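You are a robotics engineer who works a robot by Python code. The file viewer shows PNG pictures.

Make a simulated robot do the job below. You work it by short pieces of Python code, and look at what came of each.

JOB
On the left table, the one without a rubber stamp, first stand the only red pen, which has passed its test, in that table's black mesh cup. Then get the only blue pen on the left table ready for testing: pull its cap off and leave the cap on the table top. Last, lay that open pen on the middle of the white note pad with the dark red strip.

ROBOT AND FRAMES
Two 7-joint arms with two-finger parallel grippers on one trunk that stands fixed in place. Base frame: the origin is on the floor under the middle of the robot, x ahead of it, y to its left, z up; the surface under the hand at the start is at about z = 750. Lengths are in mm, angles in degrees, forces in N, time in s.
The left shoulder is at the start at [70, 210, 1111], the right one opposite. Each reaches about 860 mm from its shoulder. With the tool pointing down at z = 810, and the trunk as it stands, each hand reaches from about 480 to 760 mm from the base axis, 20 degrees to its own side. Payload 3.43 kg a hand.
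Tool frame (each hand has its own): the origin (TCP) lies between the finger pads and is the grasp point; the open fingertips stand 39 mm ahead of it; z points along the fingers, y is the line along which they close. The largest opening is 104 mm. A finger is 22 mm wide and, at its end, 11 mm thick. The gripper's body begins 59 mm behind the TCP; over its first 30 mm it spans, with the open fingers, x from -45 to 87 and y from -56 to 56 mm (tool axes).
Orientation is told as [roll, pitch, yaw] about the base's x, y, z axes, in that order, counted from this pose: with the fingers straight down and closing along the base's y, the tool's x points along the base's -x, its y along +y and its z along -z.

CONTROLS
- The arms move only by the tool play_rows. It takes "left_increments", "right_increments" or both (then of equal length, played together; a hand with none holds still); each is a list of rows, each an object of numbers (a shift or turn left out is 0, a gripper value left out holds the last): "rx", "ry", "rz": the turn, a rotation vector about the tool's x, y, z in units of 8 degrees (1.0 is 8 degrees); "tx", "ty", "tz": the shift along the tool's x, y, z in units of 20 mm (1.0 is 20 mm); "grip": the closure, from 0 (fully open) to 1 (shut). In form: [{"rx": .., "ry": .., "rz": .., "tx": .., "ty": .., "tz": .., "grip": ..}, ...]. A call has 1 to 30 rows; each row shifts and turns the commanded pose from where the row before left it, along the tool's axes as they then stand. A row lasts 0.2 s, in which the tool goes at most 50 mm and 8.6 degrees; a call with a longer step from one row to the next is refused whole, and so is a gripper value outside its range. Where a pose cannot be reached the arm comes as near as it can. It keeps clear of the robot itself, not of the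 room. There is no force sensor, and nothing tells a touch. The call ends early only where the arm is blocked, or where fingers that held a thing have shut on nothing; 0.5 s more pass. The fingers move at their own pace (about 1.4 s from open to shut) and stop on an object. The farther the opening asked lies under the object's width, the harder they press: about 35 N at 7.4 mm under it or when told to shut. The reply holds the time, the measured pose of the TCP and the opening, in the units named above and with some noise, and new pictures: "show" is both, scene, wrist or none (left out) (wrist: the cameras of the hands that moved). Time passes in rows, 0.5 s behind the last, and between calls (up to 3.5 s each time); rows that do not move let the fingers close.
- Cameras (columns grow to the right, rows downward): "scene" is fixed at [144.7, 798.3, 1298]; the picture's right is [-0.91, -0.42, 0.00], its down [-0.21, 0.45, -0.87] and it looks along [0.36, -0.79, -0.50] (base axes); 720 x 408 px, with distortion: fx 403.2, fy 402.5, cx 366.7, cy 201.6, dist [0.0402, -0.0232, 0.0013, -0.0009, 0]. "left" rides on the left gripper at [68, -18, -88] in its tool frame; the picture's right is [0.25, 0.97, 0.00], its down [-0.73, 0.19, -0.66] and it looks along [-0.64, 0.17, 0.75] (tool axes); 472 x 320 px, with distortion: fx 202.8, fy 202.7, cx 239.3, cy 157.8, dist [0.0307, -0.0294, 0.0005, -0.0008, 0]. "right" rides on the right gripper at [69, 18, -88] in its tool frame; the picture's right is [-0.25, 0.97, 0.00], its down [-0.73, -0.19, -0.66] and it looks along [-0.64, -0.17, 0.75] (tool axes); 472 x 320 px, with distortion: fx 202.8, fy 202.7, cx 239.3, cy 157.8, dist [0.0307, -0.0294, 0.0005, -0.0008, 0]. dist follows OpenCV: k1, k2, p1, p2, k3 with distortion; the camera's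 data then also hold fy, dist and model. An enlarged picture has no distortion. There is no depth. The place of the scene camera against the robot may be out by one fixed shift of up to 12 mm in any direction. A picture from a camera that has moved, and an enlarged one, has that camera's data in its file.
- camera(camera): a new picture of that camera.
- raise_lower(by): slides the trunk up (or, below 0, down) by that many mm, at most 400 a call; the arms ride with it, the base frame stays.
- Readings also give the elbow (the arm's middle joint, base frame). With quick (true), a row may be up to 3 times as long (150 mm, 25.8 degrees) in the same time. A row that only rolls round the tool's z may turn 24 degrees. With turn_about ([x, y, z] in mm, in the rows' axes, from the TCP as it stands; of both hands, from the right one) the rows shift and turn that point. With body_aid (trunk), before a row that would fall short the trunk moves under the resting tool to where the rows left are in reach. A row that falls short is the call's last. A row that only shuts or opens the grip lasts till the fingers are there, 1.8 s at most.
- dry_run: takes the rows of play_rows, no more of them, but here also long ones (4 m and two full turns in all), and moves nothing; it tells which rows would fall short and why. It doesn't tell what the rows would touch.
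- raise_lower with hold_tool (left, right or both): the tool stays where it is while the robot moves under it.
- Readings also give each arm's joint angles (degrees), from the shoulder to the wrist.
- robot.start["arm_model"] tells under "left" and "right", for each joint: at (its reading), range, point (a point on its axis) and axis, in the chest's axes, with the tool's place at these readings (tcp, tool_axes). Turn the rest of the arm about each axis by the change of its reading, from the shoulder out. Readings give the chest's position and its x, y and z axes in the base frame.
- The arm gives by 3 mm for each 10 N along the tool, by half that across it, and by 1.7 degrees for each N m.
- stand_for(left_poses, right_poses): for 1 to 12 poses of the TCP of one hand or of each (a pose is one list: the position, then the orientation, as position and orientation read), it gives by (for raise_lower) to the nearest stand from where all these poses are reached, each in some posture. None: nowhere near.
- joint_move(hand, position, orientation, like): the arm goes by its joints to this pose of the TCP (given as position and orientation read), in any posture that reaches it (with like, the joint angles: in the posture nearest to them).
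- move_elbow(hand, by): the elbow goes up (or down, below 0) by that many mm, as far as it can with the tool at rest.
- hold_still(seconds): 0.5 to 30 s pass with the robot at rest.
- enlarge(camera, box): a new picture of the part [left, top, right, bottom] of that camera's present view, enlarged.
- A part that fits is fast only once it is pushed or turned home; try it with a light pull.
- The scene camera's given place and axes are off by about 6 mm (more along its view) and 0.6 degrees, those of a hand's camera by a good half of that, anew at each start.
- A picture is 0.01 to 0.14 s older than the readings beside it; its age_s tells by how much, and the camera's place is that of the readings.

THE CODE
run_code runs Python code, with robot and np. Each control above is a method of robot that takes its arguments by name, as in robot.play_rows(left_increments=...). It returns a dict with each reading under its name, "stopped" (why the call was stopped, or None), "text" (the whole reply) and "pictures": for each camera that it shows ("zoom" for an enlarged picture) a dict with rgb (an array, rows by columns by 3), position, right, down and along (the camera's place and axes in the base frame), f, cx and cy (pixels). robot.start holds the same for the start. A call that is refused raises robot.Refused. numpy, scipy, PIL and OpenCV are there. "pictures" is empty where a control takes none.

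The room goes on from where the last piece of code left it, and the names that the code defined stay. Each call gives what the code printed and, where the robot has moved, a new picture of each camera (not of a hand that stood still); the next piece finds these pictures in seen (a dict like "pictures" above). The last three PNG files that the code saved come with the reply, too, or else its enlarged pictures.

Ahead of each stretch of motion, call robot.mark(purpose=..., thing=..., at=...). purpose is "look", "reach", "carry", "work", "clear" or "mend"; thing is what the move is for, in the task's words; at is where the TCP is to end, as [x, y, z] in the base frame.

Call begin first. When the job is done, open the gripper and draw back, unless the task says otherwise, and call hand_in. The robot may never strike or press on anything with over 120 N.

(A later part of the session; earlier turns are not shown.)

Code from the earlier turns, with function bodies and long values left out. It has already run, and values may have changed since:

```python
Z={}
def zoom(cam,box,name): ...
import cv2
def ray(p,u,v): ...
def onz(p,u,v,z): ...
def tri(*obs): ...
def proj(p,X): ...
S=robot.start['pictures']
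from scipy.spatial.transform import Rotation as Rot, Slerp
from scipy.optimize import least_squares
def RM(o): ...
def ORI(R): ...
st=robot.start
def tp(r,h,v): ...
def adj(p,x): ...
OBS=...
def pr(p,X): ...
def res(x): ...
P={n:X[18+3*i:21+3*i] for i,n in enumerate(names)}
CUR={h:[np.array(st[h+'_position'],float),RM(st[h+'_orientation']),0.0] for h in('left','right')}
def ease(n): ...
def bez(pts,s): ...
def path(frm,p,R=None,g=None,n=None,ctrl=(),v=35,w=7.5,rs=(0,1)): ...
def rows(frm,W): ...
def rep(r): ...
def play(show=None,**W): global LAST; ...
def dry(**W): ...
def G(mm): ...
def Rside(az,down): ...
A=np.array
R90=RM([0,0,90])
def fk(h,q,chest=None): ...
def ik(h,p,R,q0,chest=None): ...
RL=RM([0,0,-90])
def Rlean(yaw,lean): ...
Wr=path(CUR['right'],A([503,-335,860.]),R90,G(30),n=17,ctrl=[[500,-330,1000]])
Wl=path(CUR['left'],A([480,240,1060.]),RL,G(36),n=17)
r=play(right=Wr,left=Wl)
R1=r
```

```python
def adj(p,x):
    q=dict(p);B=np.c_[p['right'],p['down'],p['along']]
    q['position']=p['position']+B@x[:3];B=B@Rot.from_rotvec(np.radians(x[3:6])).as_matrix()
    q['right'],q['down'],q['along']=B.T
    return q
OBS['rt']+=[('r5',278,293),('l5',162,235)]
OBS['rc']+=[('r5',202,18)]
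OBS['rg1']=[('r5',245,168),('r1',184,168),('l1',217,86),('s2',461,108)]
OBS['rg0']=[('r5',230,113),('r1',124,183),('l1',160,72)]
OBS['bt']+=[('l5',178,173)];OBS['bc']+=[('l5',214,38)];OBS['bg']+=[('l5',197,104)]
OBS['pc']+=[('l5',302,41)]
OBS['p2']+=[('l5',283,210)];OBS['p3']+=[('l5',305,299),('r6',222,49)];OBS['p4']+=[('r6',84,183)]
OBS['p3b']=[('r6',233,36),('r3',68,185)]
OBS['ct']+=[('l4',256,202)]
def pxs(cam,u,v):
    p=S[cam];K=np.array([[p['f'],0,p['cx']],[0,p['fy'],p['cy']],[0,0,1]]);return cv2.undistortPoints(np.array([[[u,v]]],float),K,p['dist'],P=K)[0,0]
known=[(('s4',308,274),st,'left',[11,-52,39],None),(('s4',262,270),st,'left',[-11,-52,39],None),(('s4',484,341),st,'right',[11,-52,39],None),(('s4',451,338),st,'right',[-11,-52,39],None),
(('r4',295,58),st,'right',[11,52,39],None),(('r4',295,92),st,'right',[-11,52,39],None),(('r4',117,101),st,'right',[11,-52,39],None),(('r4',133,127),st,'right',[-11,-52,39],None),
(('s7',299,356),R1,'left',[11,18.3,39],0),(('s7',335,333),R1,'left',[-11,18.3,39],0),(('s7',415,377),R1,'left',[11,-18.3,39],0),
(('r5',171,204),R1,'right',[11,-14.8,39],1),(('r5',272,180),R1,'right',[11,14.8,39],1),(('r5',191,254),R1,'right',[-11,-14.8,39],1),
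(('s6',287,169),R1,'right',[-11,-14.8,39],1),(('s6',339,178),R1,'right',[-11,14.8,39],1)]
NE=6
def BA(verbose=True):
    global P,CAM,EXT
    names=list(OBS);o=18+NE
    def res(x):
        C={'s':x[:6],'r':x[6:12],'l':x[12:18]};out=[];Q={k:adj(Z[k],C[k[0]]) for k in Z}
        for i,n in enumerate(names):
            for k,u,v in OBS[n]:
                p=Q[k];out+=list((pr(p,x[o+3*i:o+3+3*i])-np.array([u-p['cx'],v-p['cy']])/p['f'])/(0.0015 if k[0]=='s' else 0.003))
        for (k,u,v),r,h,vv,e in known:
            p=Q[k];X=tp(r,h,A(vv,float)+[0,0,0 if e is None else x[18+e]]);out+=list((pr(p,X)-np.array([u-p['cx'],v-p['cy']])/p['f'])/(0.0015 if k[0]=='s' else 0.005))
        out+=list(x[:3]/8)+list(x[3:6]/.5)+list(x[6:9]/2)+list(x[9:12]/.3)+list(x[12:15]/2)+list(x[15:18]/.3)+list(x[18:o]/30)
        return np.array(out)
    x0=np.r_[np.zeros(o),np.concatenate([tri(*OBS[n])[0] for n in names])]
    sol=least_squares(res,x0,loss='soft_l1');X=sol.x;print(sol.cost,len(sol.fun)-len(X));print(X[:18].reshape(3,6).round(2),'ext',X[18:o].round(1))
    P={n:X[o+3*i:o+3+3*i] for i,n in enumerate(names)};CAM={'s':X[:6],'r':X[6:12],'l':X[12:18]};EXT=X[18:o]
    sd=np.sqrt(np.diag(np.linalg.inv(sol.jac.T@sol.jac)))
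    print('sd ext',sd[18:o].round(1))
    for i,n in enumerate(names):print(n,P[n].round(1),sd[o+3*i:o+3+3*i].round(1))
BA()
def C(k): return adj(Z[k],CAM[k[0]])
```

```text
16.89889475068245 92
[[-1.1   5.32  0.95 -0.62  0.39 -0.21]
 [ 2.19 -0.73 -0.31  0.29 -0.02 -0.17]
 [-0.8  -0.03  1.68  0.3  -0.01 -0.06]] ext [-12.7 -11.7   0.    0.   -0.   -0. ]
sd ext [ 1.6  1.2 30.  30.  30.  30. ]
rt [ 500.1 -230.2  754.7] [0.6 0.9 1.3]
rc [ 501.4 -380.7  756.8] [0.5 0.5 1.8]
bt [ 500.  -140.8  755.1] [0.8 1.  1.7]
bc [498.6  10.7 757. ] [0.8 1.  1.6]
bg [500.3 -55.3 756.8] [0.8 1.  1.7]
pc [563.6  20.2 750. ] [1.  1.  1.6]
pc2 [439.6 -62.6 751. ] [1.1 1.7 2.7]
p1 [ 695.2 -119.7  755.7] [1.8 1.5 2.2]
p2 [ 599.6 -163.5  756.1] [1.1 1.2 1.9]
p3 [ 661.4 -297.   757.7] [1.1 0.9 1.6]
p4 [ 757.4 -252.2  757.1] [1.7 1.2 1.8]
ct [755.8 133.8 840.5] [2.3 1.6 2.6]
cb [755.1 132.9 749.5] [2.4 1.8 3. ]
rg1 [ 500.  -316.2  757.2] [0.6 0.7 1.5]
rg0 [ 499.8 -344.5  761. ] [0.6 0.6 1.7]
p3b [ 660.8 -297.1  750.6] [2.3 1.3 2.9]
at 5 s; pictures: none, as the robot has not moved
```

```python
r=play(right=path(CUR['right'],A([501,-328,788.]),R90,G(20),n=6));R2=r
zoom('right',[170,60,310,165],'r7')
zoom('scene',[375,135,445,180],'s8')
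```

```text
t 6.3 stopped None
  left [479.5, 241.8, 1058.9] [-0.1, 0.1, -89.9] 36.6 cmd [ 480.  240. 1060.] [  0.   0. -90.] J [145.0, 30.7, -133.9, 104.5, -69.0, 41.0, 63.3] E [267.9, 371.8, 1358.8]
  right [498.9, -328.0, 787.0] [0.3, 0.3, 89.8] 21.1 cmd [ 501. -328.  788.] [ 0.  0. 90.] J [104.5, 46.0, -125.9, 97.9, -63.9, 6.4, 50.4] E [329.9, -448.3, 1160.3]
  chest [3.9, 0.7, 1110.1]
r7 (319, 472, 3) {'position': array([ 482. , -395.6,  876.5]), 'right': array([-0.9666,  0.2564,  0.0037]), 'down': array([0.1966, 0.7319, 0.6524]), 'along': array([ 0.1645,  0.6313, -0.7579]), 'f': 618.9, 'cx': 233.6, 'cy': 296.9, 'age_s': 0.049}
s8 (411, 720, 3) {'position': array([ 144.7,  798.3, 1298. ]), 'right': array([-0.9087, -0.4175,  0.    ]), 'down': array([-0.2082,  0.4531, -0.8668]), 'along': array([ 0.3619, -0.7876, -0.4987]), 'f': 3680.8, 'cx': -35.0, 'cy': 608.9, 'age_s': 0.043}
at 6 s; pictures: scene, right, r7.png, s8.png
```

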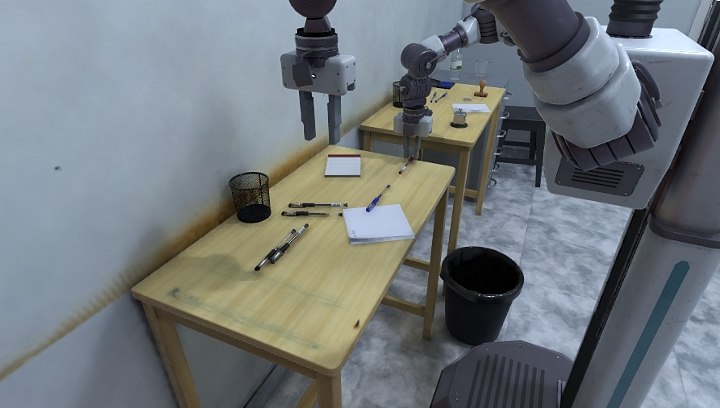

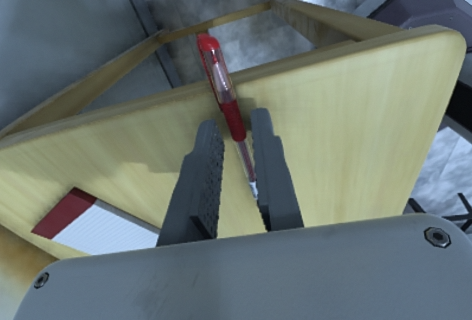

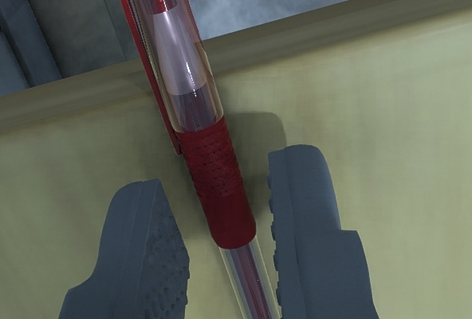

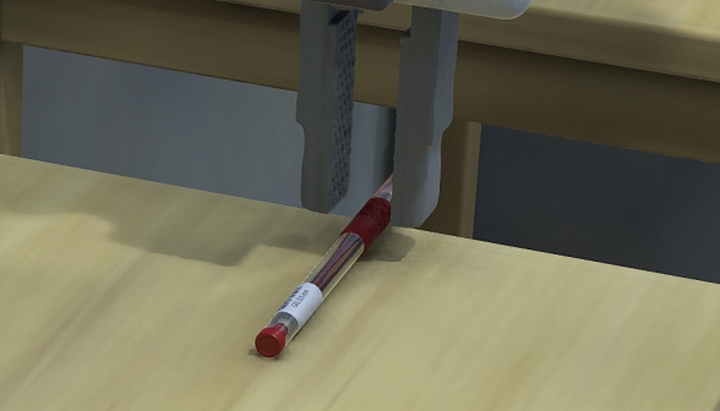

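```python
known+=[(('r7',160,179),R2,'right',[11,-10.5,39],2),(('r7',269,152),R2,'right',[11,10.5,39],2),(('r7',189,256),R2,'right',[-11,-10.5,39],2),
(('s8',329,213),R2,'right',[-11,-10.5,39],2),(('s8',391,226),R2,'right',[-11,10.5,39],2)]
OBS['rg1top']=[('r7',235,249),('s8',356,233),('r5',245,175)]
OBS['rt']+=[('s8',269,345)]
BA()
def totool(r,h,X): return RM(r[h+'_orientation']).T@(A(X)-r[h+'_position'])
def onplane(p,u,v,X0,n):
    o,d=ray(p,u,v);return o+d*((A(X0)-o)@n)/(d@n)
for uv in[(329,213),(391,226),(356,233)]:print(onplane(C('s8'),*uv,[0,-317,0],A([0,1.,0])))
```

```text
20.98361001019771 107
[[-1.13  5.93  1.29 -0.58  0.4  -0.23]
 [ 2.36 -0.89 -0.28  0.26 -0.05 -0.2 ]
 [-0.82  0.03  1.48  0.3  -0.02 -0.06]] ext [-12.5 -11.7 -17.    0.    0.   -0. ]
sd ext [ 1.6  1.2  1.2 30.  30.  30. ]
rt [ 500.1 -230.3  754.8] [0.6 0.8 1.2]
rc [ 501.3 -380.8  757.2] [0.5 0.5 1.7]
bt [ 499.9 -141.   755.2] [0.8 1.  1.7]
bc [498.6  10.5 756.9] [0.8 0.9 1.6]
bg [500.2 -55.5 756.8] [0.8 1.  1.6]
pc [563.6  20.  750. ] [1.  1.  1.6]
pc2 [439.5 -62.7 751.2] [1.1 1.7 2.7]
p1 [ 695.1 -119.9  755.8] [1.8 1.5 2.2]
p2 [ 599.5 -163.7  756.3] [1.1 1.2 1.9]
p3 [ 661.2 -297.   757.8] [1.1 0.9 1.5]
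p4 [ 757.2 -252.3  757.4] [1.7 1.2 1.7]
ct [755.8 133.7 840.6] [2.3 1.6 2.6]
cb [755.  132.8 749.6] [2.4 1.8 3. ]
rg1 [ 499.9 -316.3  757.5] [0.6 0.7 1.4]
rg0 [ 499.7 -344.6  761.2] [0.5 0.6 1.7]
p3b [ 660.7 -297.1  750.8] [2.2 1.3 2.8]
rg1top [ 500.5 -314.3  760.3] [0.5 1.  1.7]
[ 510.45923149 -317.          764.23138202]
[ 487.84089809 -317.          763.72430924]
[ 500.23186878 -317.          758.65336363]
at 6 s; pictures: none, as the robot has not moved
```

```python
def camtool(k,h):
    # camera of picture k expressed in the tool frame (nominal mount + fit)
    p=dict(Z[k]);s=S[h];Rt=RM(st[h+'_orientation'])
    p['position']=A([69,18,-88.]) if h=='right' else A([68,-18,-88.])
    for a in('right','down','along'):p[a]=Rt.T@s[a]
    return adj(p,CAM[k[0]])
for k,uvs in[('r4',[(295,58),(117,101)]),('r5',[(272,180),(171,204),(322,231),(336,231)]),('r7',[(269,152),(160,179),(341,231),(358,231)])]:
    for uv in uvs:print(k,uv,onplane(camtool(k,'right'),*uv,[11,0,0],A([1.,0,0])).round(1))
# scene: tip and step of the near face
for k,r,h,x,uvs in[('s4',st,'right',11,[(484,341),(433,384),(437,327)]),('s6',R1,'right',-11,[(287,169),(339,178),(267,112)]),('s8',R2,'right',-11,[(329,213),(391,226),(296,121)]),('s4',st,'left',11,[(308,274),(210,327),(211,243)]),('s7',R1,'left',11,[(299,356),(415,377),(251,243)])]:
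    Rt=RM(r[h+'_orientation'])
    for uv in uvs:print(k,h,uv,totool(r,h,onplane(C(k),*uv,tp(r,h,[x,0,0]),Rt[:,0])).round(1))
```

```text
r4 (295, 58) [11.  54.1 41. ]
r4 (117, 101) [ 11.  -53.5  40.6]
r5 (272, 180) [11.  16.3 25.9]
r5 (171, 204) [ 11.  -15.1  25.4]
r5 (322, 231) [11.  26.3 -4.8]
r5 (336, 231) [11.  29.4 -5.9]
r7 (269, 152) [11.  12.2 24.7]
r7 (160, 179) [ 11.  -10.6  23.9]
r7 (341, 231) [11.  22.6 -6.6]
r7 (358, 231) [11.  25.1 -7.5]
s4 right (484, 341) [ 11.  -44.   36.7]
s4 right (433, 384) [11.  55.6 39.4]
s4 right (437, 327) [11.  57.   8.6]
s6 right (287, 169) [-11.  -15.3  26.9]
s6 right (339, 178) [-11.   15.5  27.1]
s6 right (267, 112) [-11.  -28.9  -4.6]
s8 right (329, 213) [-11.  -11.7  22.7]
s8 right (391, 226) [-11.   10.9  23.3]
s8 right (296, 121) [-11.  -25.4  -9.2]
s4 left (308, 274) [ 11.  -53.4  39.4]
s4 left (210, 327) [11.  53.8 40. ]
s4 left (211, 243) [11.  54.4  9. ]
s7 left (299, 356) [11.  19.1 26.4]
s7 left (415, 377) [ 11.  -19.2  26.3]
s7 left (251, 243) [11.  32.6 -5.6]
at 6 s; pictures: none, as the robot has not moved
```

```python
def ext(op): return 39-0.2*(104-op)
Wr=path(CUR['right'],A([501.8,-328,774.5]),R90,n=3)
Wr+=[[A([501.8,-328,773.3]),R90,G(4)]]*3
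r=play(right=Wr);R3=r
zoom('right',[170,60,310,165],'r8')
zoom('scene',[375,135,445,180],'s9')
```

```text
t 7.6 stopped None
  left [479.5, 241.9, 1058.9] [-0.1, 0.1, -89.9] 36.6 cmd [ 480.  240. 1060.] [  0.   0. -90.] J [145.0, 30.7, -133.9, 104.5, -69.0, 41.0, 63.3] E [267.9, 371.8, 1358.8]
  right [500.0, -329.1, 774.0] [-0.1, 0.0, 89.8] 12.8 cmd [ 501.8 -328.   773.3] [ 0.  0. 90.] J [102.6, 46.1, -125.9, 97.2, -62.4, 5.1, 49.8] E [330.7, -447.8, 1154.5]
  chest [3.8, 0.8, 1110.2]
r8 (319, 472, 3) {'position': array([ 480.8, -395.9,  861.2]), 'right': array([-0.9669,  0.2553, -0.0018]), 'down': array([0.1912, 0.7289, 0.6574]), 'along': array([ 0.1692,  0.6353, -0.7535]), 'f': 618.9, 'cx': 233.6, 'cy': 296.9, 'age_s': 0.034}
s9 (411, 720, 3) {'position': array([ 144.7,  798.3, 1298. ]), 'right': array([-0.9087, -0.4175,  0.    ]), 'down': array([-0.2082,  0.4531, -0.8668]), 'along': array([ 0.3619, -0.7876, -0.4987]), 'f': 3680.8, 'cx': -35.0, 'cy': 608.9, 'age_s': 0.033}
at 8 s; pictures: scene, right, r8.png, s9.png
```

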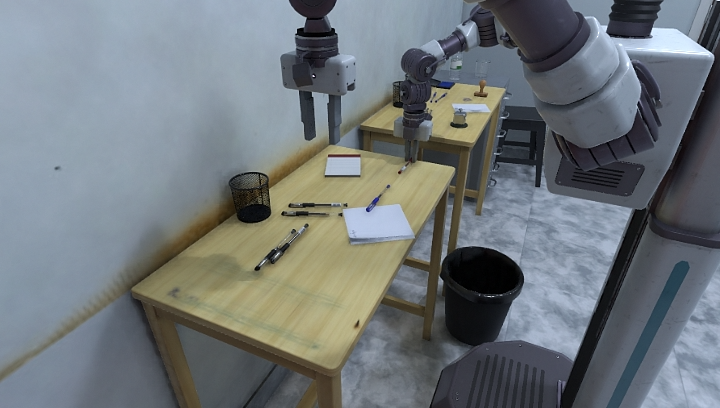

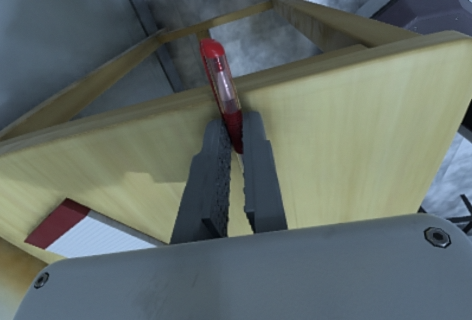

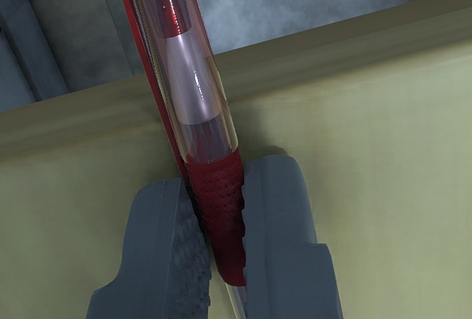

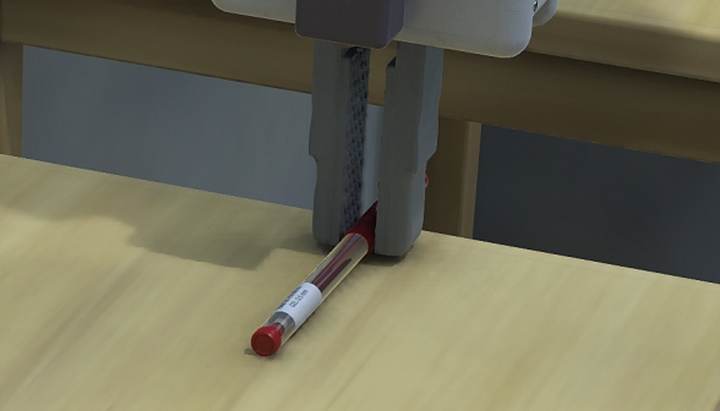

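```python
robot.mark(purpose='carry',thing='red pen',at=[750,130,852])
r=play(right=path(CUR['right'],A([520,-300,870.]),RM([0,0,96]),n=6,ctrl=[[502,-328,830]],rs=(0.4,1)));R4=r
zoom('right',[160,20,320,240],'r9')
zoom('scene',[360,105,450,175],'s10')
```

```text
t 10.1 stopped None
  left [479.6, 242.0, 1058.8] [-0.1, 0.1, -89.9] 36.6 cmd [ 480.  240. 1060.] [  0.   0. -90.] J [144.9, 30.7, -133.9, 104.6, -68.9, 40.8, 63.4] E [270.3, 372.5, 1360.8]
  right [519.2, -300.8, 870.3] [0.3, 0.0, 95.8] 12.8 cmd [ 520. -300.  870.] [ 0.  0. 96.] J [113.5, 41.8, -123.5, 97.4, -70.6, 14.9, 47.2] E [334.6, -426.9, 1207.7]
  chest [4.6, -0.7, 1111.9]
r9 (319, 472, 3) {'position': array([ 510. , -369.4,  958.3]), 'right': array([-0.9884,  0.1523,  0.0038]), 'down': array([0.1174, 0.7455, 0.6561]), 'along': array([ 0.0971,  0.6489, -0.7546]), 'f': 295.6, 'cx': 234.8, 'cy': 199.6, 'age_s': 0.029}
s10 (411, 720, 3) {'position': array([ 144.7,  798.3, 1298. ]), 'right': array([-0.9087, -0.4175,  0.    ]), 'down': array([-0.2082,  0.4531, -0.8668]), 'along': array([ 0.3619, -0.7876, -0.4987]), 'f': 2369.2, 'cx': 135.1, 'cy': 567.9, 'age_s': 0.039}
at 11 s; pictures: scene, right, r9.png, s10.png
```

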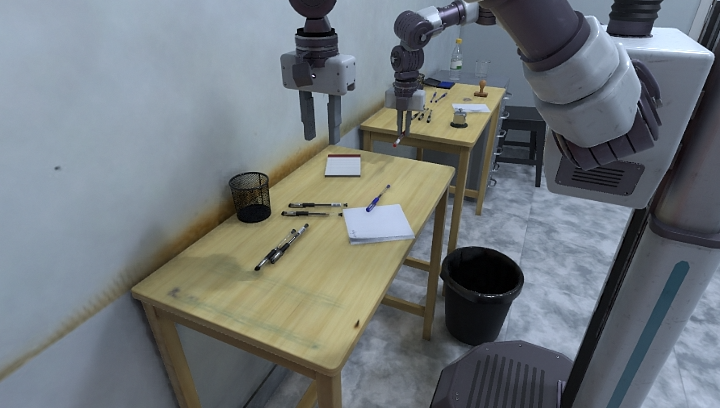

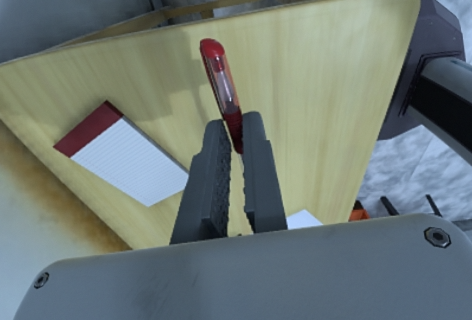

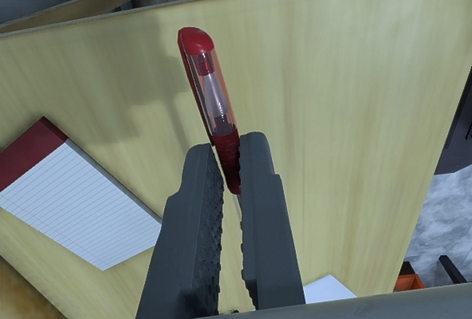

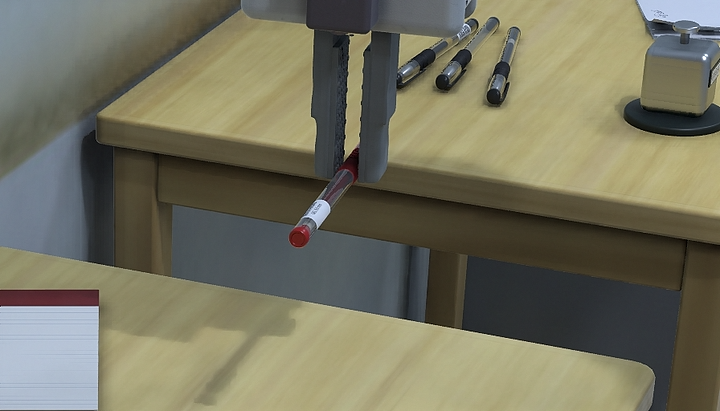

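```python
TAIL=A([-99,-1.5,19.]);Rc=Rside(35,25);CUP=A([755.5,133.3,0]);u=A([np.cos(np.radians(35)),np.sin(np.radians(35)),0])
ph=CUP-5*u+[0,0,872]-Rc@TAIL
Wr=path(CUR['right'],ph,Rc,ctrl=[[560,-230,990],[690,50,1010]],w=7.8)
print(len(Wr),ph)
for w in Wr[::2]:print(w[0].round(),(w[0]+w[1]@TAIL).round(),(w[0]-200*w[1][:,2]).round())
d=dry(right=Wr)
if 'every row' in d['text']:
    r=play(right=Wr);R5=r
    zoom('scene',[190,80,330,230],'s11');zoom('left',[300,90,460,250],'l6')
```

```text
25 [772.43160347 143.3244745  969.75421789]
[ 521. -297.  874.] [ 511. -199.  854.] [ 519. -296. 1074.]
[ 528. -286.  889.] [ 510. -190.  866.] [ 514. -281. 1089.]
[ 539. -265.  910.] [ 512. -172.  882.] [ 507. -255. 1107.]
[ 556. -232.  933.] [ 518. -146.  897.] [ 502. -219. 1125.]
[ 579. -187.  954.] [ 531. -110.  908.] [ 500. -176. 1137.]
[ 607. -132.  971.] [553. -69. 914.] [ 503. -128. 1142.]
[638. -72. 982.] [581. -24. 915.] [ 513.  -81. 1138.]
[671. -12. 988.] [616.  20. 910.] [ 529.  -39. 1126.]
[702.  41. 988.] [652.  59. 902.] [ 550.   -6. 1110.]
[729.  84. 985.] [687.  89. 893.] [ 574.   17. 1092.]
[750. 115. 979.] [717. 111. 884.] [ 596.   31. 1075.]
[765. 134. 973.] [739. 124. 876.] [ 614.   37. 1062.]
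[772. 143. 970.] [751. 130. 872.] [ 624.   39. 1054.]
every row is in reach
t 19.0 stopped None
  left [478.9, 242.9, 1059.9] [-0.1, 0.0, -89.9] 36.6 cmd [ 480.  240. 1060.] [  0.   0. -90.] J [145.1, 30.7, -133.8, 104.7, -69.0, 41.0, 63.5] E [269.4, 371.6, 1360.2]
  right [771.9, 141.8, 969.2] [-0.1, 64.9, -145.1] 12.8 cmd [772.4 143.3 969.8] [   0.   65. -145.] J [101.1, -4.2, -124.1, 56.4, -11.5, -10.5, -52.1] E [419.4, -156.0, 1160.6]
  chest [5.1, 1.7, 1111.0]
s11 (411, 720, 3) {'position': array([ 144.7,  798.3, 1298. ]), 'right': array([-0.9087, -0.4175,  0.    ]), 'down': array([-0.2082,  0.4531, -0.8668]), 'along': array([ 0.3619, -0.7876, -0.4987]), 'f': 1107.0, 'cx': 650.7, 'cy': 333.3, 'age_s': 0.035}
l6 (319, 472, 3) {'position': array([ 458.8,  311.6, 1147.5]), 'right': array([ 9.674e-01,  2.530e-01, -7.000e-04]), 'down': array([ 0.1914, -0.73  ,  0.656 ]), 'along': array([ 0.1654, -0.6349, -0.7547]), 'f': 397.7, 'cx': -43.9, 'cy': 134.9, 'age_s': 0.037}
at 20 s; pictures: scene, right, s11.png, l6.png
```

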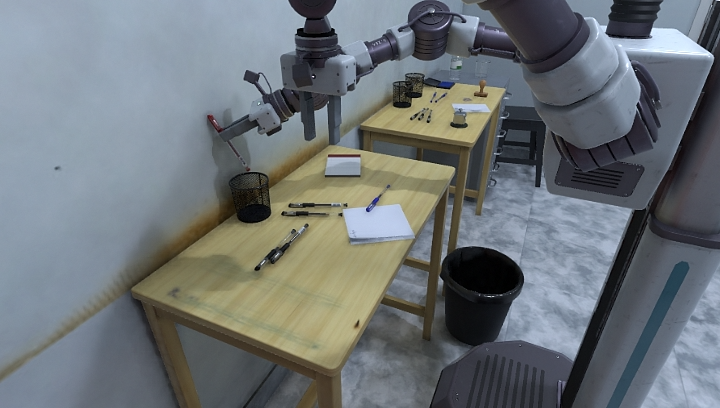

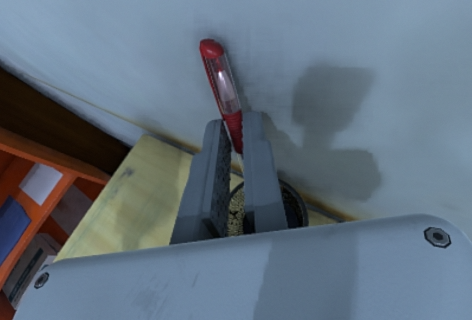

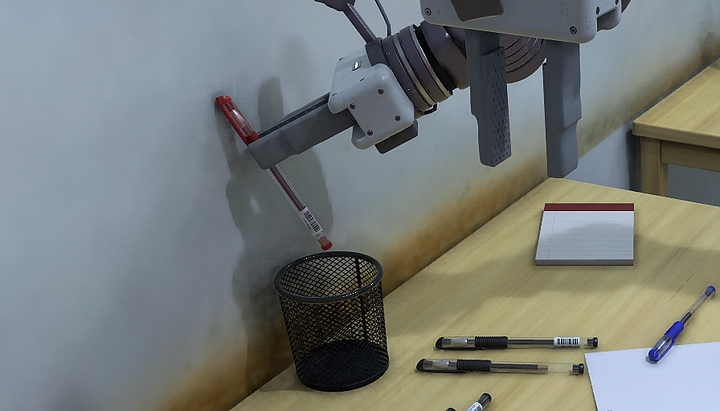

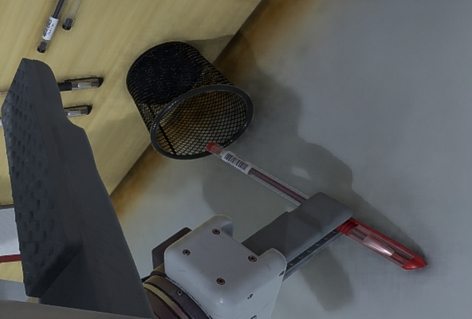

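```python
print('tail',tri((C('s11'),328,248),(C('l6'),207,146)),tp(R5,'right',TAIL))
print('top',tri((C('s11'),220,97),(C('l6'),425,266)))
print('rim',tri((C('s11'),328,276),(C('l6'),201,122)))
for uv in[(230,410),(400,283),(549,177)]:print('table back edge',onz(C('s11'),*uv,750))
for uv in[(205,137),(439,108),(330,69),(310,180)]:
    X=onz(C('s5'),*uv,841);print('rim',X.round(1),np.linalg.norm((X-CUP)[:2]))
for uv in[(258,340),(330,369),(410,352),(453,305)]:
    X=onz(C('s5'),*uv,750);print('bot',X.round(1),np.linalg.norm((X-CUP)[:2]))
```

```text
tail (array([758.6, 122.2, 862.8]), [1.4, 1.4]) [750.6893313  128.87259237 871.49002269]
top (array([ 809.8,  162.9, 1005.4]), [0.8, 0.8])
rim (array([752.3, 135. , 843.1]), [0.9, 0.9])
table back edge [796.42457432 232.45665612 750.        ]
table back edge [802.15517495 -22.52859842 750.        ]
table back edge [ 801.07761803 -340.18436331  750.        ]
rim [790.8 162.4 841. ] 45.73599238308614
rim [720.9 101.1 841. ] 47.27159564860015
rim [784.8  91.  841. ] 51.47664758043115
rim [729.3 173.2 841. ] 47.73103112219133
bot [777.3 167.5 750. ] 40.546050660680066
bot [735.9 172.5 750. ] 43.77915762376843
bot [714. 148. 750.] 44.059903820818946
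bot [719.9 109.9 750. ] 42.58184983846155
at 20 s; pictures: none, as the robot has not moved
```

```python
print('wall floor',onz(adj(S['scene'],CAM['s']),262,384,0),onz(C('r5'),100,100,0))
CUP=A([754.5,134,0])
pe=CUP-24*u+[0,0,759]-Rc@TAIL;print(pe)
Wr=path(CUR['right'],pe,Rc,n=8)
d=dry(right=Wr)
if 'every row' in d['text']:
    r=play(right=Wr);R6=r
    zoom('scene',[200,135,320,230],'s12');zoom('left',[300,95,420,200],'l7')
```

```text
wall floor [853.15658362 116.46779201   0.        ] [ 839.45256817 -201.56813167    0.        ]
[755.86771463 133.12652221 856.75421789]
every row is in reach
t 23.8 stopped None
  left [478.9, 242.9, 1059.9] [-0.1, 0.0, -89.9] 36.6 cmd [ 480.  240. 1060.] [  0.   0. -90.] J [145.1, 30.7, -133.8, 104.8, -69.0, 41.0, 63.5] E [269.4, 371.6, 1360.2]
  right [754.2, 133.1, 856.0] [-0.2, 64.9, -145.3] 12.8 cmd [755.9 133.1 856.8] [  -0.   65. -145.] J [88.3, -2.6, -124.3, 56.2, -3.4, -17.4, -61.4] E [426.8, -169.0, 1084.9]
  chest [5.2, 1.6, 1111.1]
s12 (411, 720, 3) {'position': array([ 144.7,  798.3, 1298. ]), 'right': array([-0.9087, -0.4175,  0.    ]), 'down': array([-0.2082,  0.4531, -0.8668]), 'along': array([ 0.3619, -0.7876, -0.4987]), 'f': 1745.4, 'cx': 819.1, 'cy': 288.4, 'age_s': 0.033}
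l7 (319, 472, 3) {'position': array([ 458.8,  311.6, 1147.5]), 'right': array([ 9.674e-01,  2.531e-01, -7.000e-04]), 'down': array([ 0.1915, -0.73  ,  0.6561]), 'along': array([ 0.1655, -0.6349, -0.7547]), 'f': 617.5, 'cx': -130.9, 'cy': 190.9, 'age_s': 0.036}
at 24 s; pictures: scene, right, s12.png, l7.png
```

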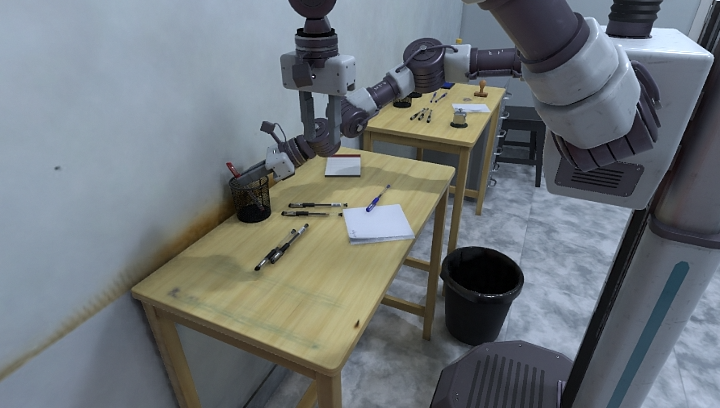

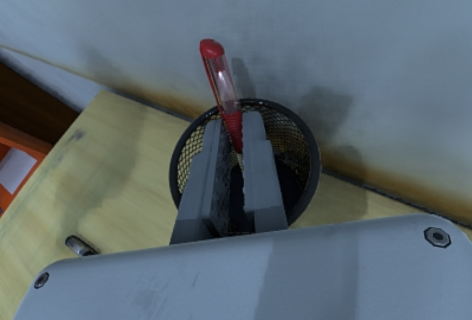

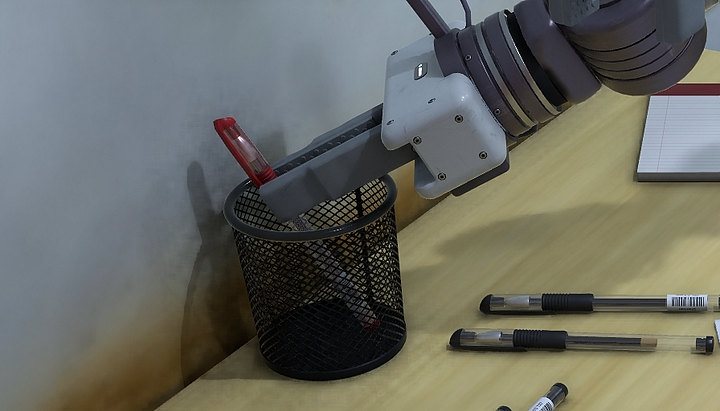

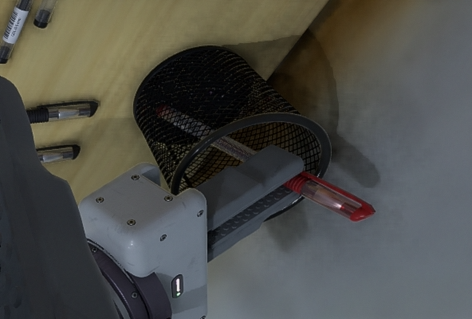

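```python
p1=pe+[0,0,-3]
r=play(right=[[p1,Rc,G(4)]])
robot.mark(purpose='clear',thing='red pen',at=[float(v) for v in p1-Rc[:,2]*50+[0,0,15]])
r=play(right=[[p1,Rc,G(23)]]*2)
zoom('scene',[200,135,320,230],'s13');
```

```text
t 27.1 stopped None
  left [478.7, 242.9, 1060.0] [0.0, 0.0, -89.9] 36.6 cmd [ 480.  240. 1060.] [  0.   0. -90.] J [145.1, 30.7, -133.8, 104.8, -69.0, 41.0, 63.5] E [269.4, 371.6, 1360.2]
  right [754.2, 131.9, 853.9] [-0.4, 64.8, -145.4] 12.8 cmd [755.9 133.1 853.8] [   0.   65. -145.] J [87.9, -2.6, -124.4, 55.7, -3.1, -17.2, -61.5] E [423.9, -167.6, 1080.0]
  chest [4.9, 1.6, 1111.2]
t 28.2 stopped None
  left [479.0, 242.8, 1059.8] [-0.1, 0.0, -89.9] 36.6 cmd [ 480.  240. 1060.] [  0.   0. -90.] J [145.1, 30.7, -133.8, 104.8, -69.0, 41.0, 63.5] E [269.4, 371.6, 1360.2]
  right [753.5, 132.8, 853.2] [0.8, 64.7, -144.4] 23.1 cmd [755.9 133.1 853.8] [   0.   65. -145.] J [88.0, -2.8, -124.6, 55.7, -3.4, -17.3, -61.7] E [424.2, -164.9, 1083.5]
  chest [5.3, 1.6, 1111.1]
s13 (411, 720, 3) {'position': array([ 144.7,  798.3, 1298. ]), 'right': array([-0.9087, -0.4175,  0.    ]), 'down': array([-0.2082,  0.4531, -0.8668]), 'along': array([ 0.3619, -0.7876, -0.4987]), 'f': 1745.4, 'cx': 819.1, 'cy': 288.4, 'age_s': 0.026}
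at 28 s; pictures: scene, right, s13.png
```

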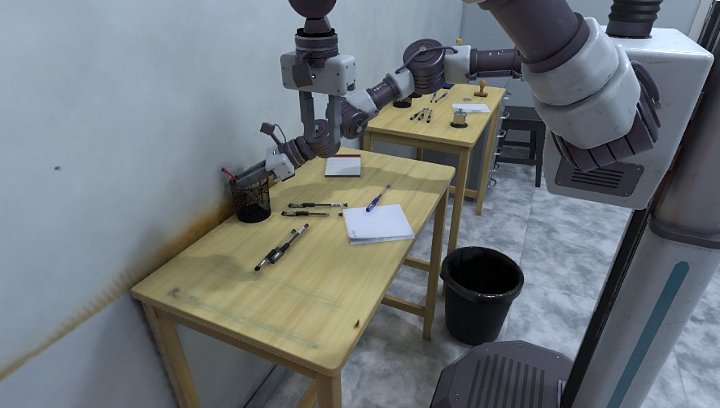

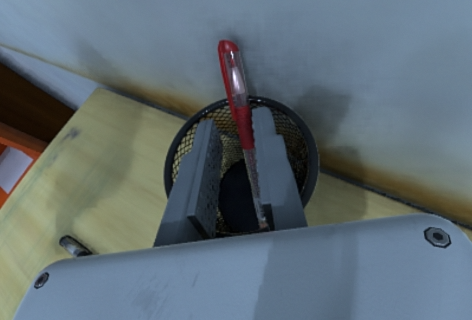

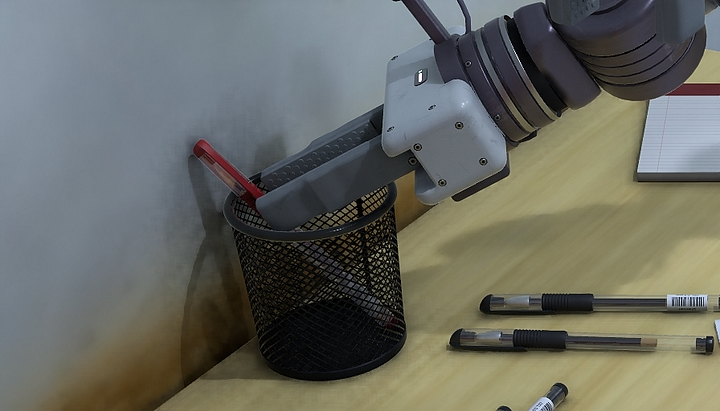

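```python
p2=p1-Rc[:,2]*50+[0,0,20]
r=play(right=path(CUR['right'],p2,Rc,n=4))
robot.mark(purpose='reach',thing='blue pen',at=[501,-118,773])
Wr=path(CUR['right'],A([501,-118,795.]),RM([0,0,90.5]),G(20),ctrl=[[620,30,940],[501,-118,900]],w=7.9,rs=(0,0.95))
print(len(Wr),min((w[0]+w[1]@[0,0,25])[2] for w in Wr[:-4]))
d=dry(right=Wr)
if 'every row' in d['text']:
    r=play(right=Wr);R7=r
    zoom('right',[160,60,320,240],'r10');zoom('scene',[350,165,420,220],'s14');zoom('left',[190,135,250,190],'l8')
```

```text
t 29.6 stopped None
  left [479.2, 243.1, 1059.7] [-0.1, 0.0, -89.9] 36.6 cmd [ 480.  240. 1060.] [  0.   0. -90.] J [145.1, 30.8, -133.8, 104.7, -69.0, 41.0, 63.5] E [269.4, 371.6, 1360.2]
  right [716.6, 104.7, 892.4] [0.7, 64.7, -144.4] 23.1 cmd [718.7 107.1 894.9] [   0.   65. -145.] J [95.5, 5.8, -122.7, 76.3, -6.4, -26.6, -60.2] E [425.2, -219.1, 1129.8]
  chest [5.2, 1.5, 1111.1]
25 795.9189494801357
every row is in reach
t 35.6 stopped None
  left [480.2, 241.8, 1059.6] [-0.1, 0.0, -89.9] 36.6 cmd [ 480.  240. 1060.] [  0.   0. -90.] J [145.0, 30.7, -133.8, 104.7, -69.0, 40.9, 63.5] E [271.8, 372.5, 1358.9]
  right [498.7, -118.5, 795.2] [-0.1, 0.1, 90.8] 20.4 cmd [ 501. -118.  795.] [ 0.   0.  90.5] J [98.3, 21.4, -112.8, 99.6, -69.2, 4.1, 76.8] E [412.8, -313.1, 1148.6]
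  chest [4.5, 0.8, 1110.8]
r10 (319, 472, 3) {'position': array([ 481.9, -187. ,  882.3]), 'right': array([-9.704e-01,  2.417e-01, -6.000e-04]), 'down': array([0.1818, 0.7315, 0.6571]), 'along': array([ 0.1593,  0.6375, -0.7538]), 'f': 361.1, 'cx': 234.5, 'cy': 173.2, 'age_s': 0.051}
s14 (411, 720, 3) {'position': array([ 144.7,  798.3, 1298. ]), 'right': array([-0.9087, -0.4175,  0.    ]), 'down': array([-0.2082,  0.4531, -0.8668]), 'along': array([ 0.3619, -0.7876, -0.4987]), 'f': 3009.1, 'cx': 223.3, 'cy': 273.8, 'age_s': 0.044}
l8 (319, 472, 3) {'position': array([ 459.1,  311.4, 1148. ]), 'right': array([9.675e-01, 2.527e-01, 4.000e-04]), 'down': array([ 0.1904, -0.7302,  0.6561]), 'along': array([ 0.166 , -0.6347, -0.7547]), 'f': 1176.9, 'cx': 347.5, 'cy': 132.4, 'age_s': 0.027}
at 36 s; pictures: scene, right, r10.png, s14.png, l8.png
```

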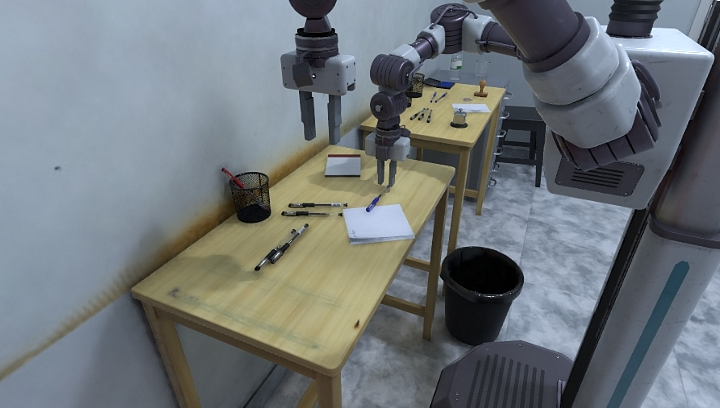

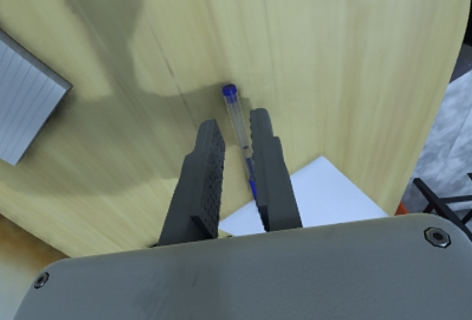

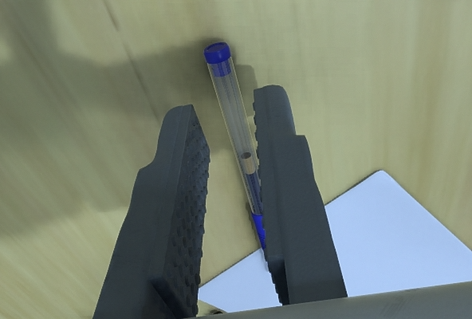

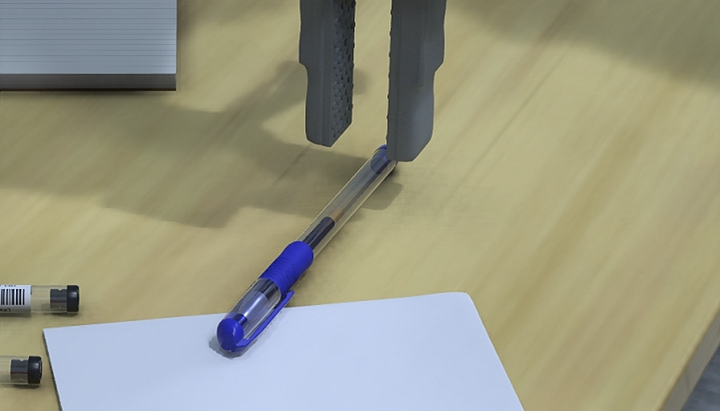

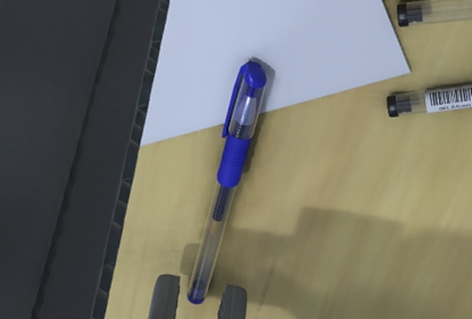

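```python
OBS['bt']+=[('r10',216,50),('l8',196,298)]
OBS['pc2']+=[('r10',382,169),('s14',468,292)]
OBS['pc']+=[('s14',43,328),('l8',410,72)]
known+=[(('s14',331,147),R7,'right',[-11,-10.2,ext(20.4)],None),(('s14',387,158),R7,'right',[-11,10.2,ext(20.4)],None),(('r10',191,104),R7,'right',[11,-10.2,ext(20.4)],None),(('r10',253,89),R7,'right',[11,10.2,ext(20.4)],None)]
BA()
for uv in[(216,50),(246,156),(259,216)]:print(onz(C('r10'),*uv,755).round(1))
```

```text
26.23707890120452 127
[[-1.21  5.72  2.15 -0.57  0.42 -0.26]
 [ 1.99 -0.38 -0.38  0.34  0.04 -0.19]
 [-1.07  0.01  1.02  0.29  0.01 -0.05]] ext [-12.7 -12.3 -17.7  -0.    0.   -0. ]
sd ext [ 1.5  1.   1.1 30.  30.  30. ]
rt [ 500.  -230.3  755.1] [0.6 0.8 1.1]
rc [ 501.3 -380.7  757.5] [0.5 0.5 1.6]
bt [ 498.7 -139.8  756.8] [0.5 0.6 1.2]
bc [498.3  10.8 757.6] [0.8 0.9 1.5]
bg [500.  -55.3 757.4] [0.8 0.9 1.5]
pc [563.1  20.2 750.7] [0.8 0.9 1.3]
pc2 [438.8 -63.2 751.2] [0.6 0.9 1. ]
p1 [ 694.5 -119.5  756.5] [1.8 1.4 2.1]
p2 [ 599.2 -163.4  756.9] [1.1 1.1 1.8]
p3 [ 661.1 -296.9  758.1] [1.1 0.9 1.4]
p4 [ 756.9 -252.1  757.5] [1.6 1.2 1.6]
ct [755.6 133.8 840.9] [2.4 1.6 2.5]
cb [754.4 132.8 750.1] [2.3 1.8 2.8]
rg1 [ 499.9 -316.3  757.8] [0.6 0.7 1.3]
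rg0 [ 499.7 -344.5  761.5] [0.5 0.6 1.6]
p3b [ 660.9 -296.8  750.6] [2.2 1.3 2.8]
rg1top [ 500.6 -314.3  760.9] [0.5 1.1 1.7]
[ 498.8 -139.   755. ]
[498.9 -89.2 755. ]
[501.  -49.1 755. ]
at 36 s; pictures: none, as the robot has not moved
```

```python
Rb=CUR['right'][1]
Wr=path(CUR['right'],A([501.3,-117.5,774.]),Rb,n=3)
Wr+=[[A([501.3,-117.5,772.2]),Rb,1.0]]*3
r=play(right=Wr);R8=r
zoom('right',[160,60,320,240],'r11');zoom('scene',[350,165,420,220],'s15');
```

```text
t 36.8 stopped None
  left [480.0, 241.8, 1059.8] [-0.1, 0.0, -89.9] 36.6 cmd [ 480.  240. 1060.] [  0.   0. -90.] J [145.1, 30.7, -133.8, 104.7, -69.0, 41.0, 63.4] E [268.1, 369.2, 1355.0]
  right [499.5, -117.8, 772.4] [0.0, 0.2, 90.8] 8.8 cmd [ 501.3 -117.5  772.2] [ 0.   0.  90.5] J [96.5, 20.6, -115.0, 98.3, -66.7, 2.6, 76.2] E [410.2, -307.1, 1136.0]
  chest [4.2, 0.9, 1110.5]
r11 (319, 472, 3) {'position': array([ 481.2, -186.3,  860.4]), 'right': array([-9.702e-01,  2.422e-01,  2.000e-04]), 'down': array([0.183 , 0.7326, 0.6555]), 'along': array([ 0.1586,  0.636 , -0.7552]), 'f': 361.1, 'cx': 234.5, 'cy': 173.2, 'age_s': 0.032}
s15 (411, 720, 3) {'position': array([ 144.7,  798.3, 1298. ]), 'right': array([-0.9087, -0.4175,  0.    ]), 'down': array([-0.2082,  0.4531, -0.8668]), 'along': array([ 0.3619, -0.7876, -0.4987]), 'f': 3009.1, 'cx': 223.3, 'cy': 273.8, 'age_s': 0.025}
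at 37 s; pictures: scene, right, r11.png, s15.png
```

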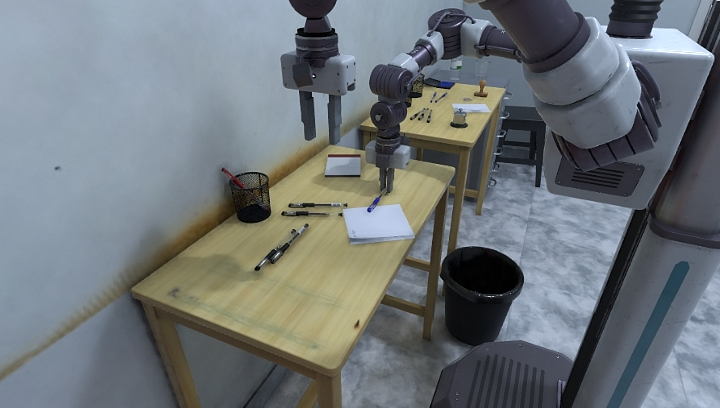

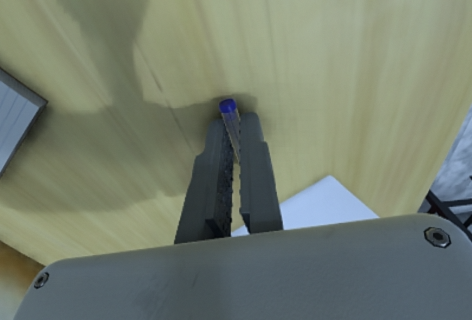

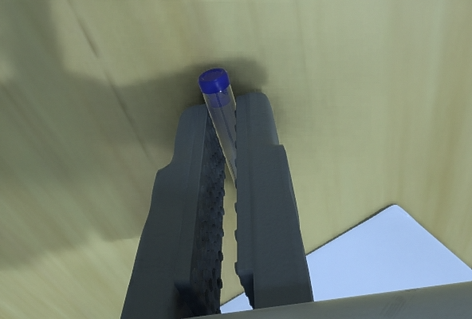

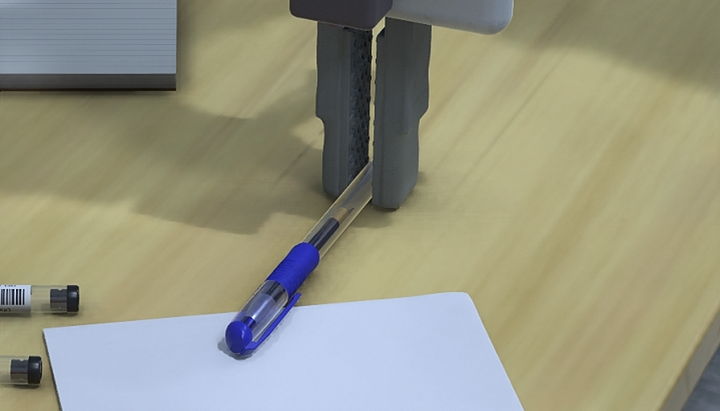

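```python
for x,y,z in[(525,-165,850),(525,-150,850),(540,-150,850)]:
  for tilt in(0,8):
    RLt=Rot.from_euler('x',-tilt,degrees=True).as_matrix()@RL
    a=[A([x,y,z],float),R90,1.];b=[A([x,y-25,z],float),R90,1.];c=[A([650,-250,z-20],float),Rlean(105,3),1.]
    Wl=[[A(p,float),RLt,.7] for p in[(x,y+135,z+35),(x,y+108,z),(x,y+130,z),(x+15,y+105,772)]]
    print(x,y,z,tilt,RLt[:,2].round(2));dry(right=[a,a,b,c],left=Wl)
for gap in(100,92,85):
    a=[A([525,-165,850],float),R90,1.]
    print(gap);dry(right=[a,a],left=[[A([525,-30,885.]),RL,.7],[A([525,-165+gap,850.]),RL,.7]])
```

```text
525 -165 850 0 [ 0.  0. -1.]
every row is in reach
525 -165 850 8 [ 0.   -0.14 -0.99]
every row is in reach
525 -150 850 0 [ 0.  0. -1.]
every row is in reach
525 -150 850 8 [ 0.   -0.14 -0.99]
every row is in reach
540 -150 850 0 [ 0.  0. -1.]
every row is in reach
540 -150 850 8 [ 0.   -0.14 -0.99]
every row is in reach
100
every row is in reach
92
every row is in reach
85
left hand would fall short: row 2 (row 2: the arm would meet the other arm; short by 10.0 mm and 0.0 degrees; the last pose is in reach with the trunk moved by -300.0 mm; with body_aid the robot looks for a place from which the rows are in reach)
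at 37 s; pictures: scene
```

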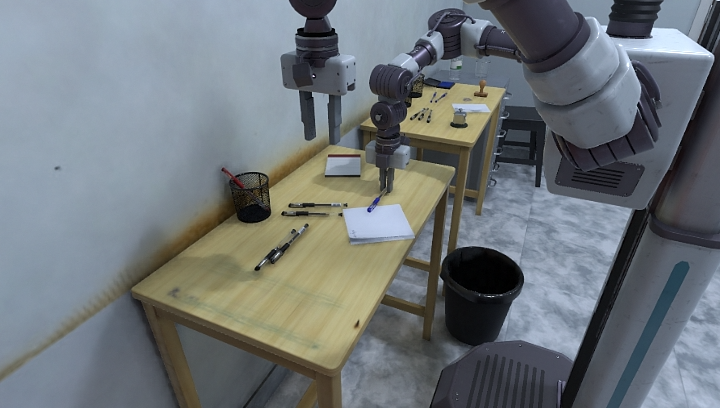

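```python
robot.mark(purpose='reach',thing="blue pen's cap",at=[525,-57,828])
Wl=path(CUR['left'],A([523,-40,860.]),RL,G(26),ctrl=[[520,0,960]],v=40)
Wr=path(CUR['right'],A([525,-165,830.]),R90,n=8,ctrl=[[501.3,-117.5,820]])
Wr+=[Wr[-1]]*(len(Wl)-len(Wr));print(len(Wl))
d=dry(right=Wr,left=Wl)
if 'every row' in d['text']:
    r=play(right=Wr,left=Wl);R9=r
    zoom('left',[170,90,310,235],'l9');zoom('scene',[325,130,415,200],'s16');zoom('right',[160,60,320,240],'r12')
```

```text
14
every row is in reach
t 40.7 stopped None
  left [521.7, -39.1, 859.5] [0.0, 0.1, -89.9] 27.0 cmd [523. -40. 860.] [  0.   0. -90.] J [112.4, -6.2, -124.5, 82.8, -55.7, 26.2, 90.3] E [398.9, 148.9, 1231.1]
  right [523.5, -165.6, 829.3] [0.2, -0.1, 90.2] 8.8 cmd [ 525. -165.  830.] [ 0.  0. 90.] J [103.1, 26.4, -114.2, 96.8, -70.5, 9.3, 69.4] E [396.5, -342.1, 1175.1]
  chest [4.5, -0.9, 1112.0]
l9 (319, 472, 3) {'position': array([501.7,  28.2, 949.7]), 'right': array([ 0.9677,  0.252 , -0.0018]), 'down': array([ 0.1914, -0.7304,  0.6557]), 'along': array([ 0.1639, -0.6349, -0.755 ]), 'f': 447.5, 'cx': 234.2, 'cy': 149.2, 'age_s': 0.052}
s16 (411, 720, 3) {'position': array([ 144.7,  798.3, 1298. ]), 'right': array([-0.9087, -0.4175,  0.    ]), 'down': array([-0.2082,  0.4531, -0.8668]), 'along': array([ 0.3619, -0.7876, -0.4987]), 'f': 2366.5, 'cx': 340.5, 'cy': 420.8, 'age_s': 0.036}
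r12 (319, 472, 3) {'position': array([ 505.7, -233.8,  917. ]), 'right': array([-9.681e-01,  2.504e-01,  9.000e-04]), 'down': array([0.1895, 0.73  , 0.6566]), 'along': array([ 0.1638,  0.6359, -0.7542]), 'f': 361.1, 'cx': 234.5, 'cy': 173.2, 'age_s': 0.042}
at 41 s; pictures: scene, right, left, l9.png, s16.png, r12.png
```

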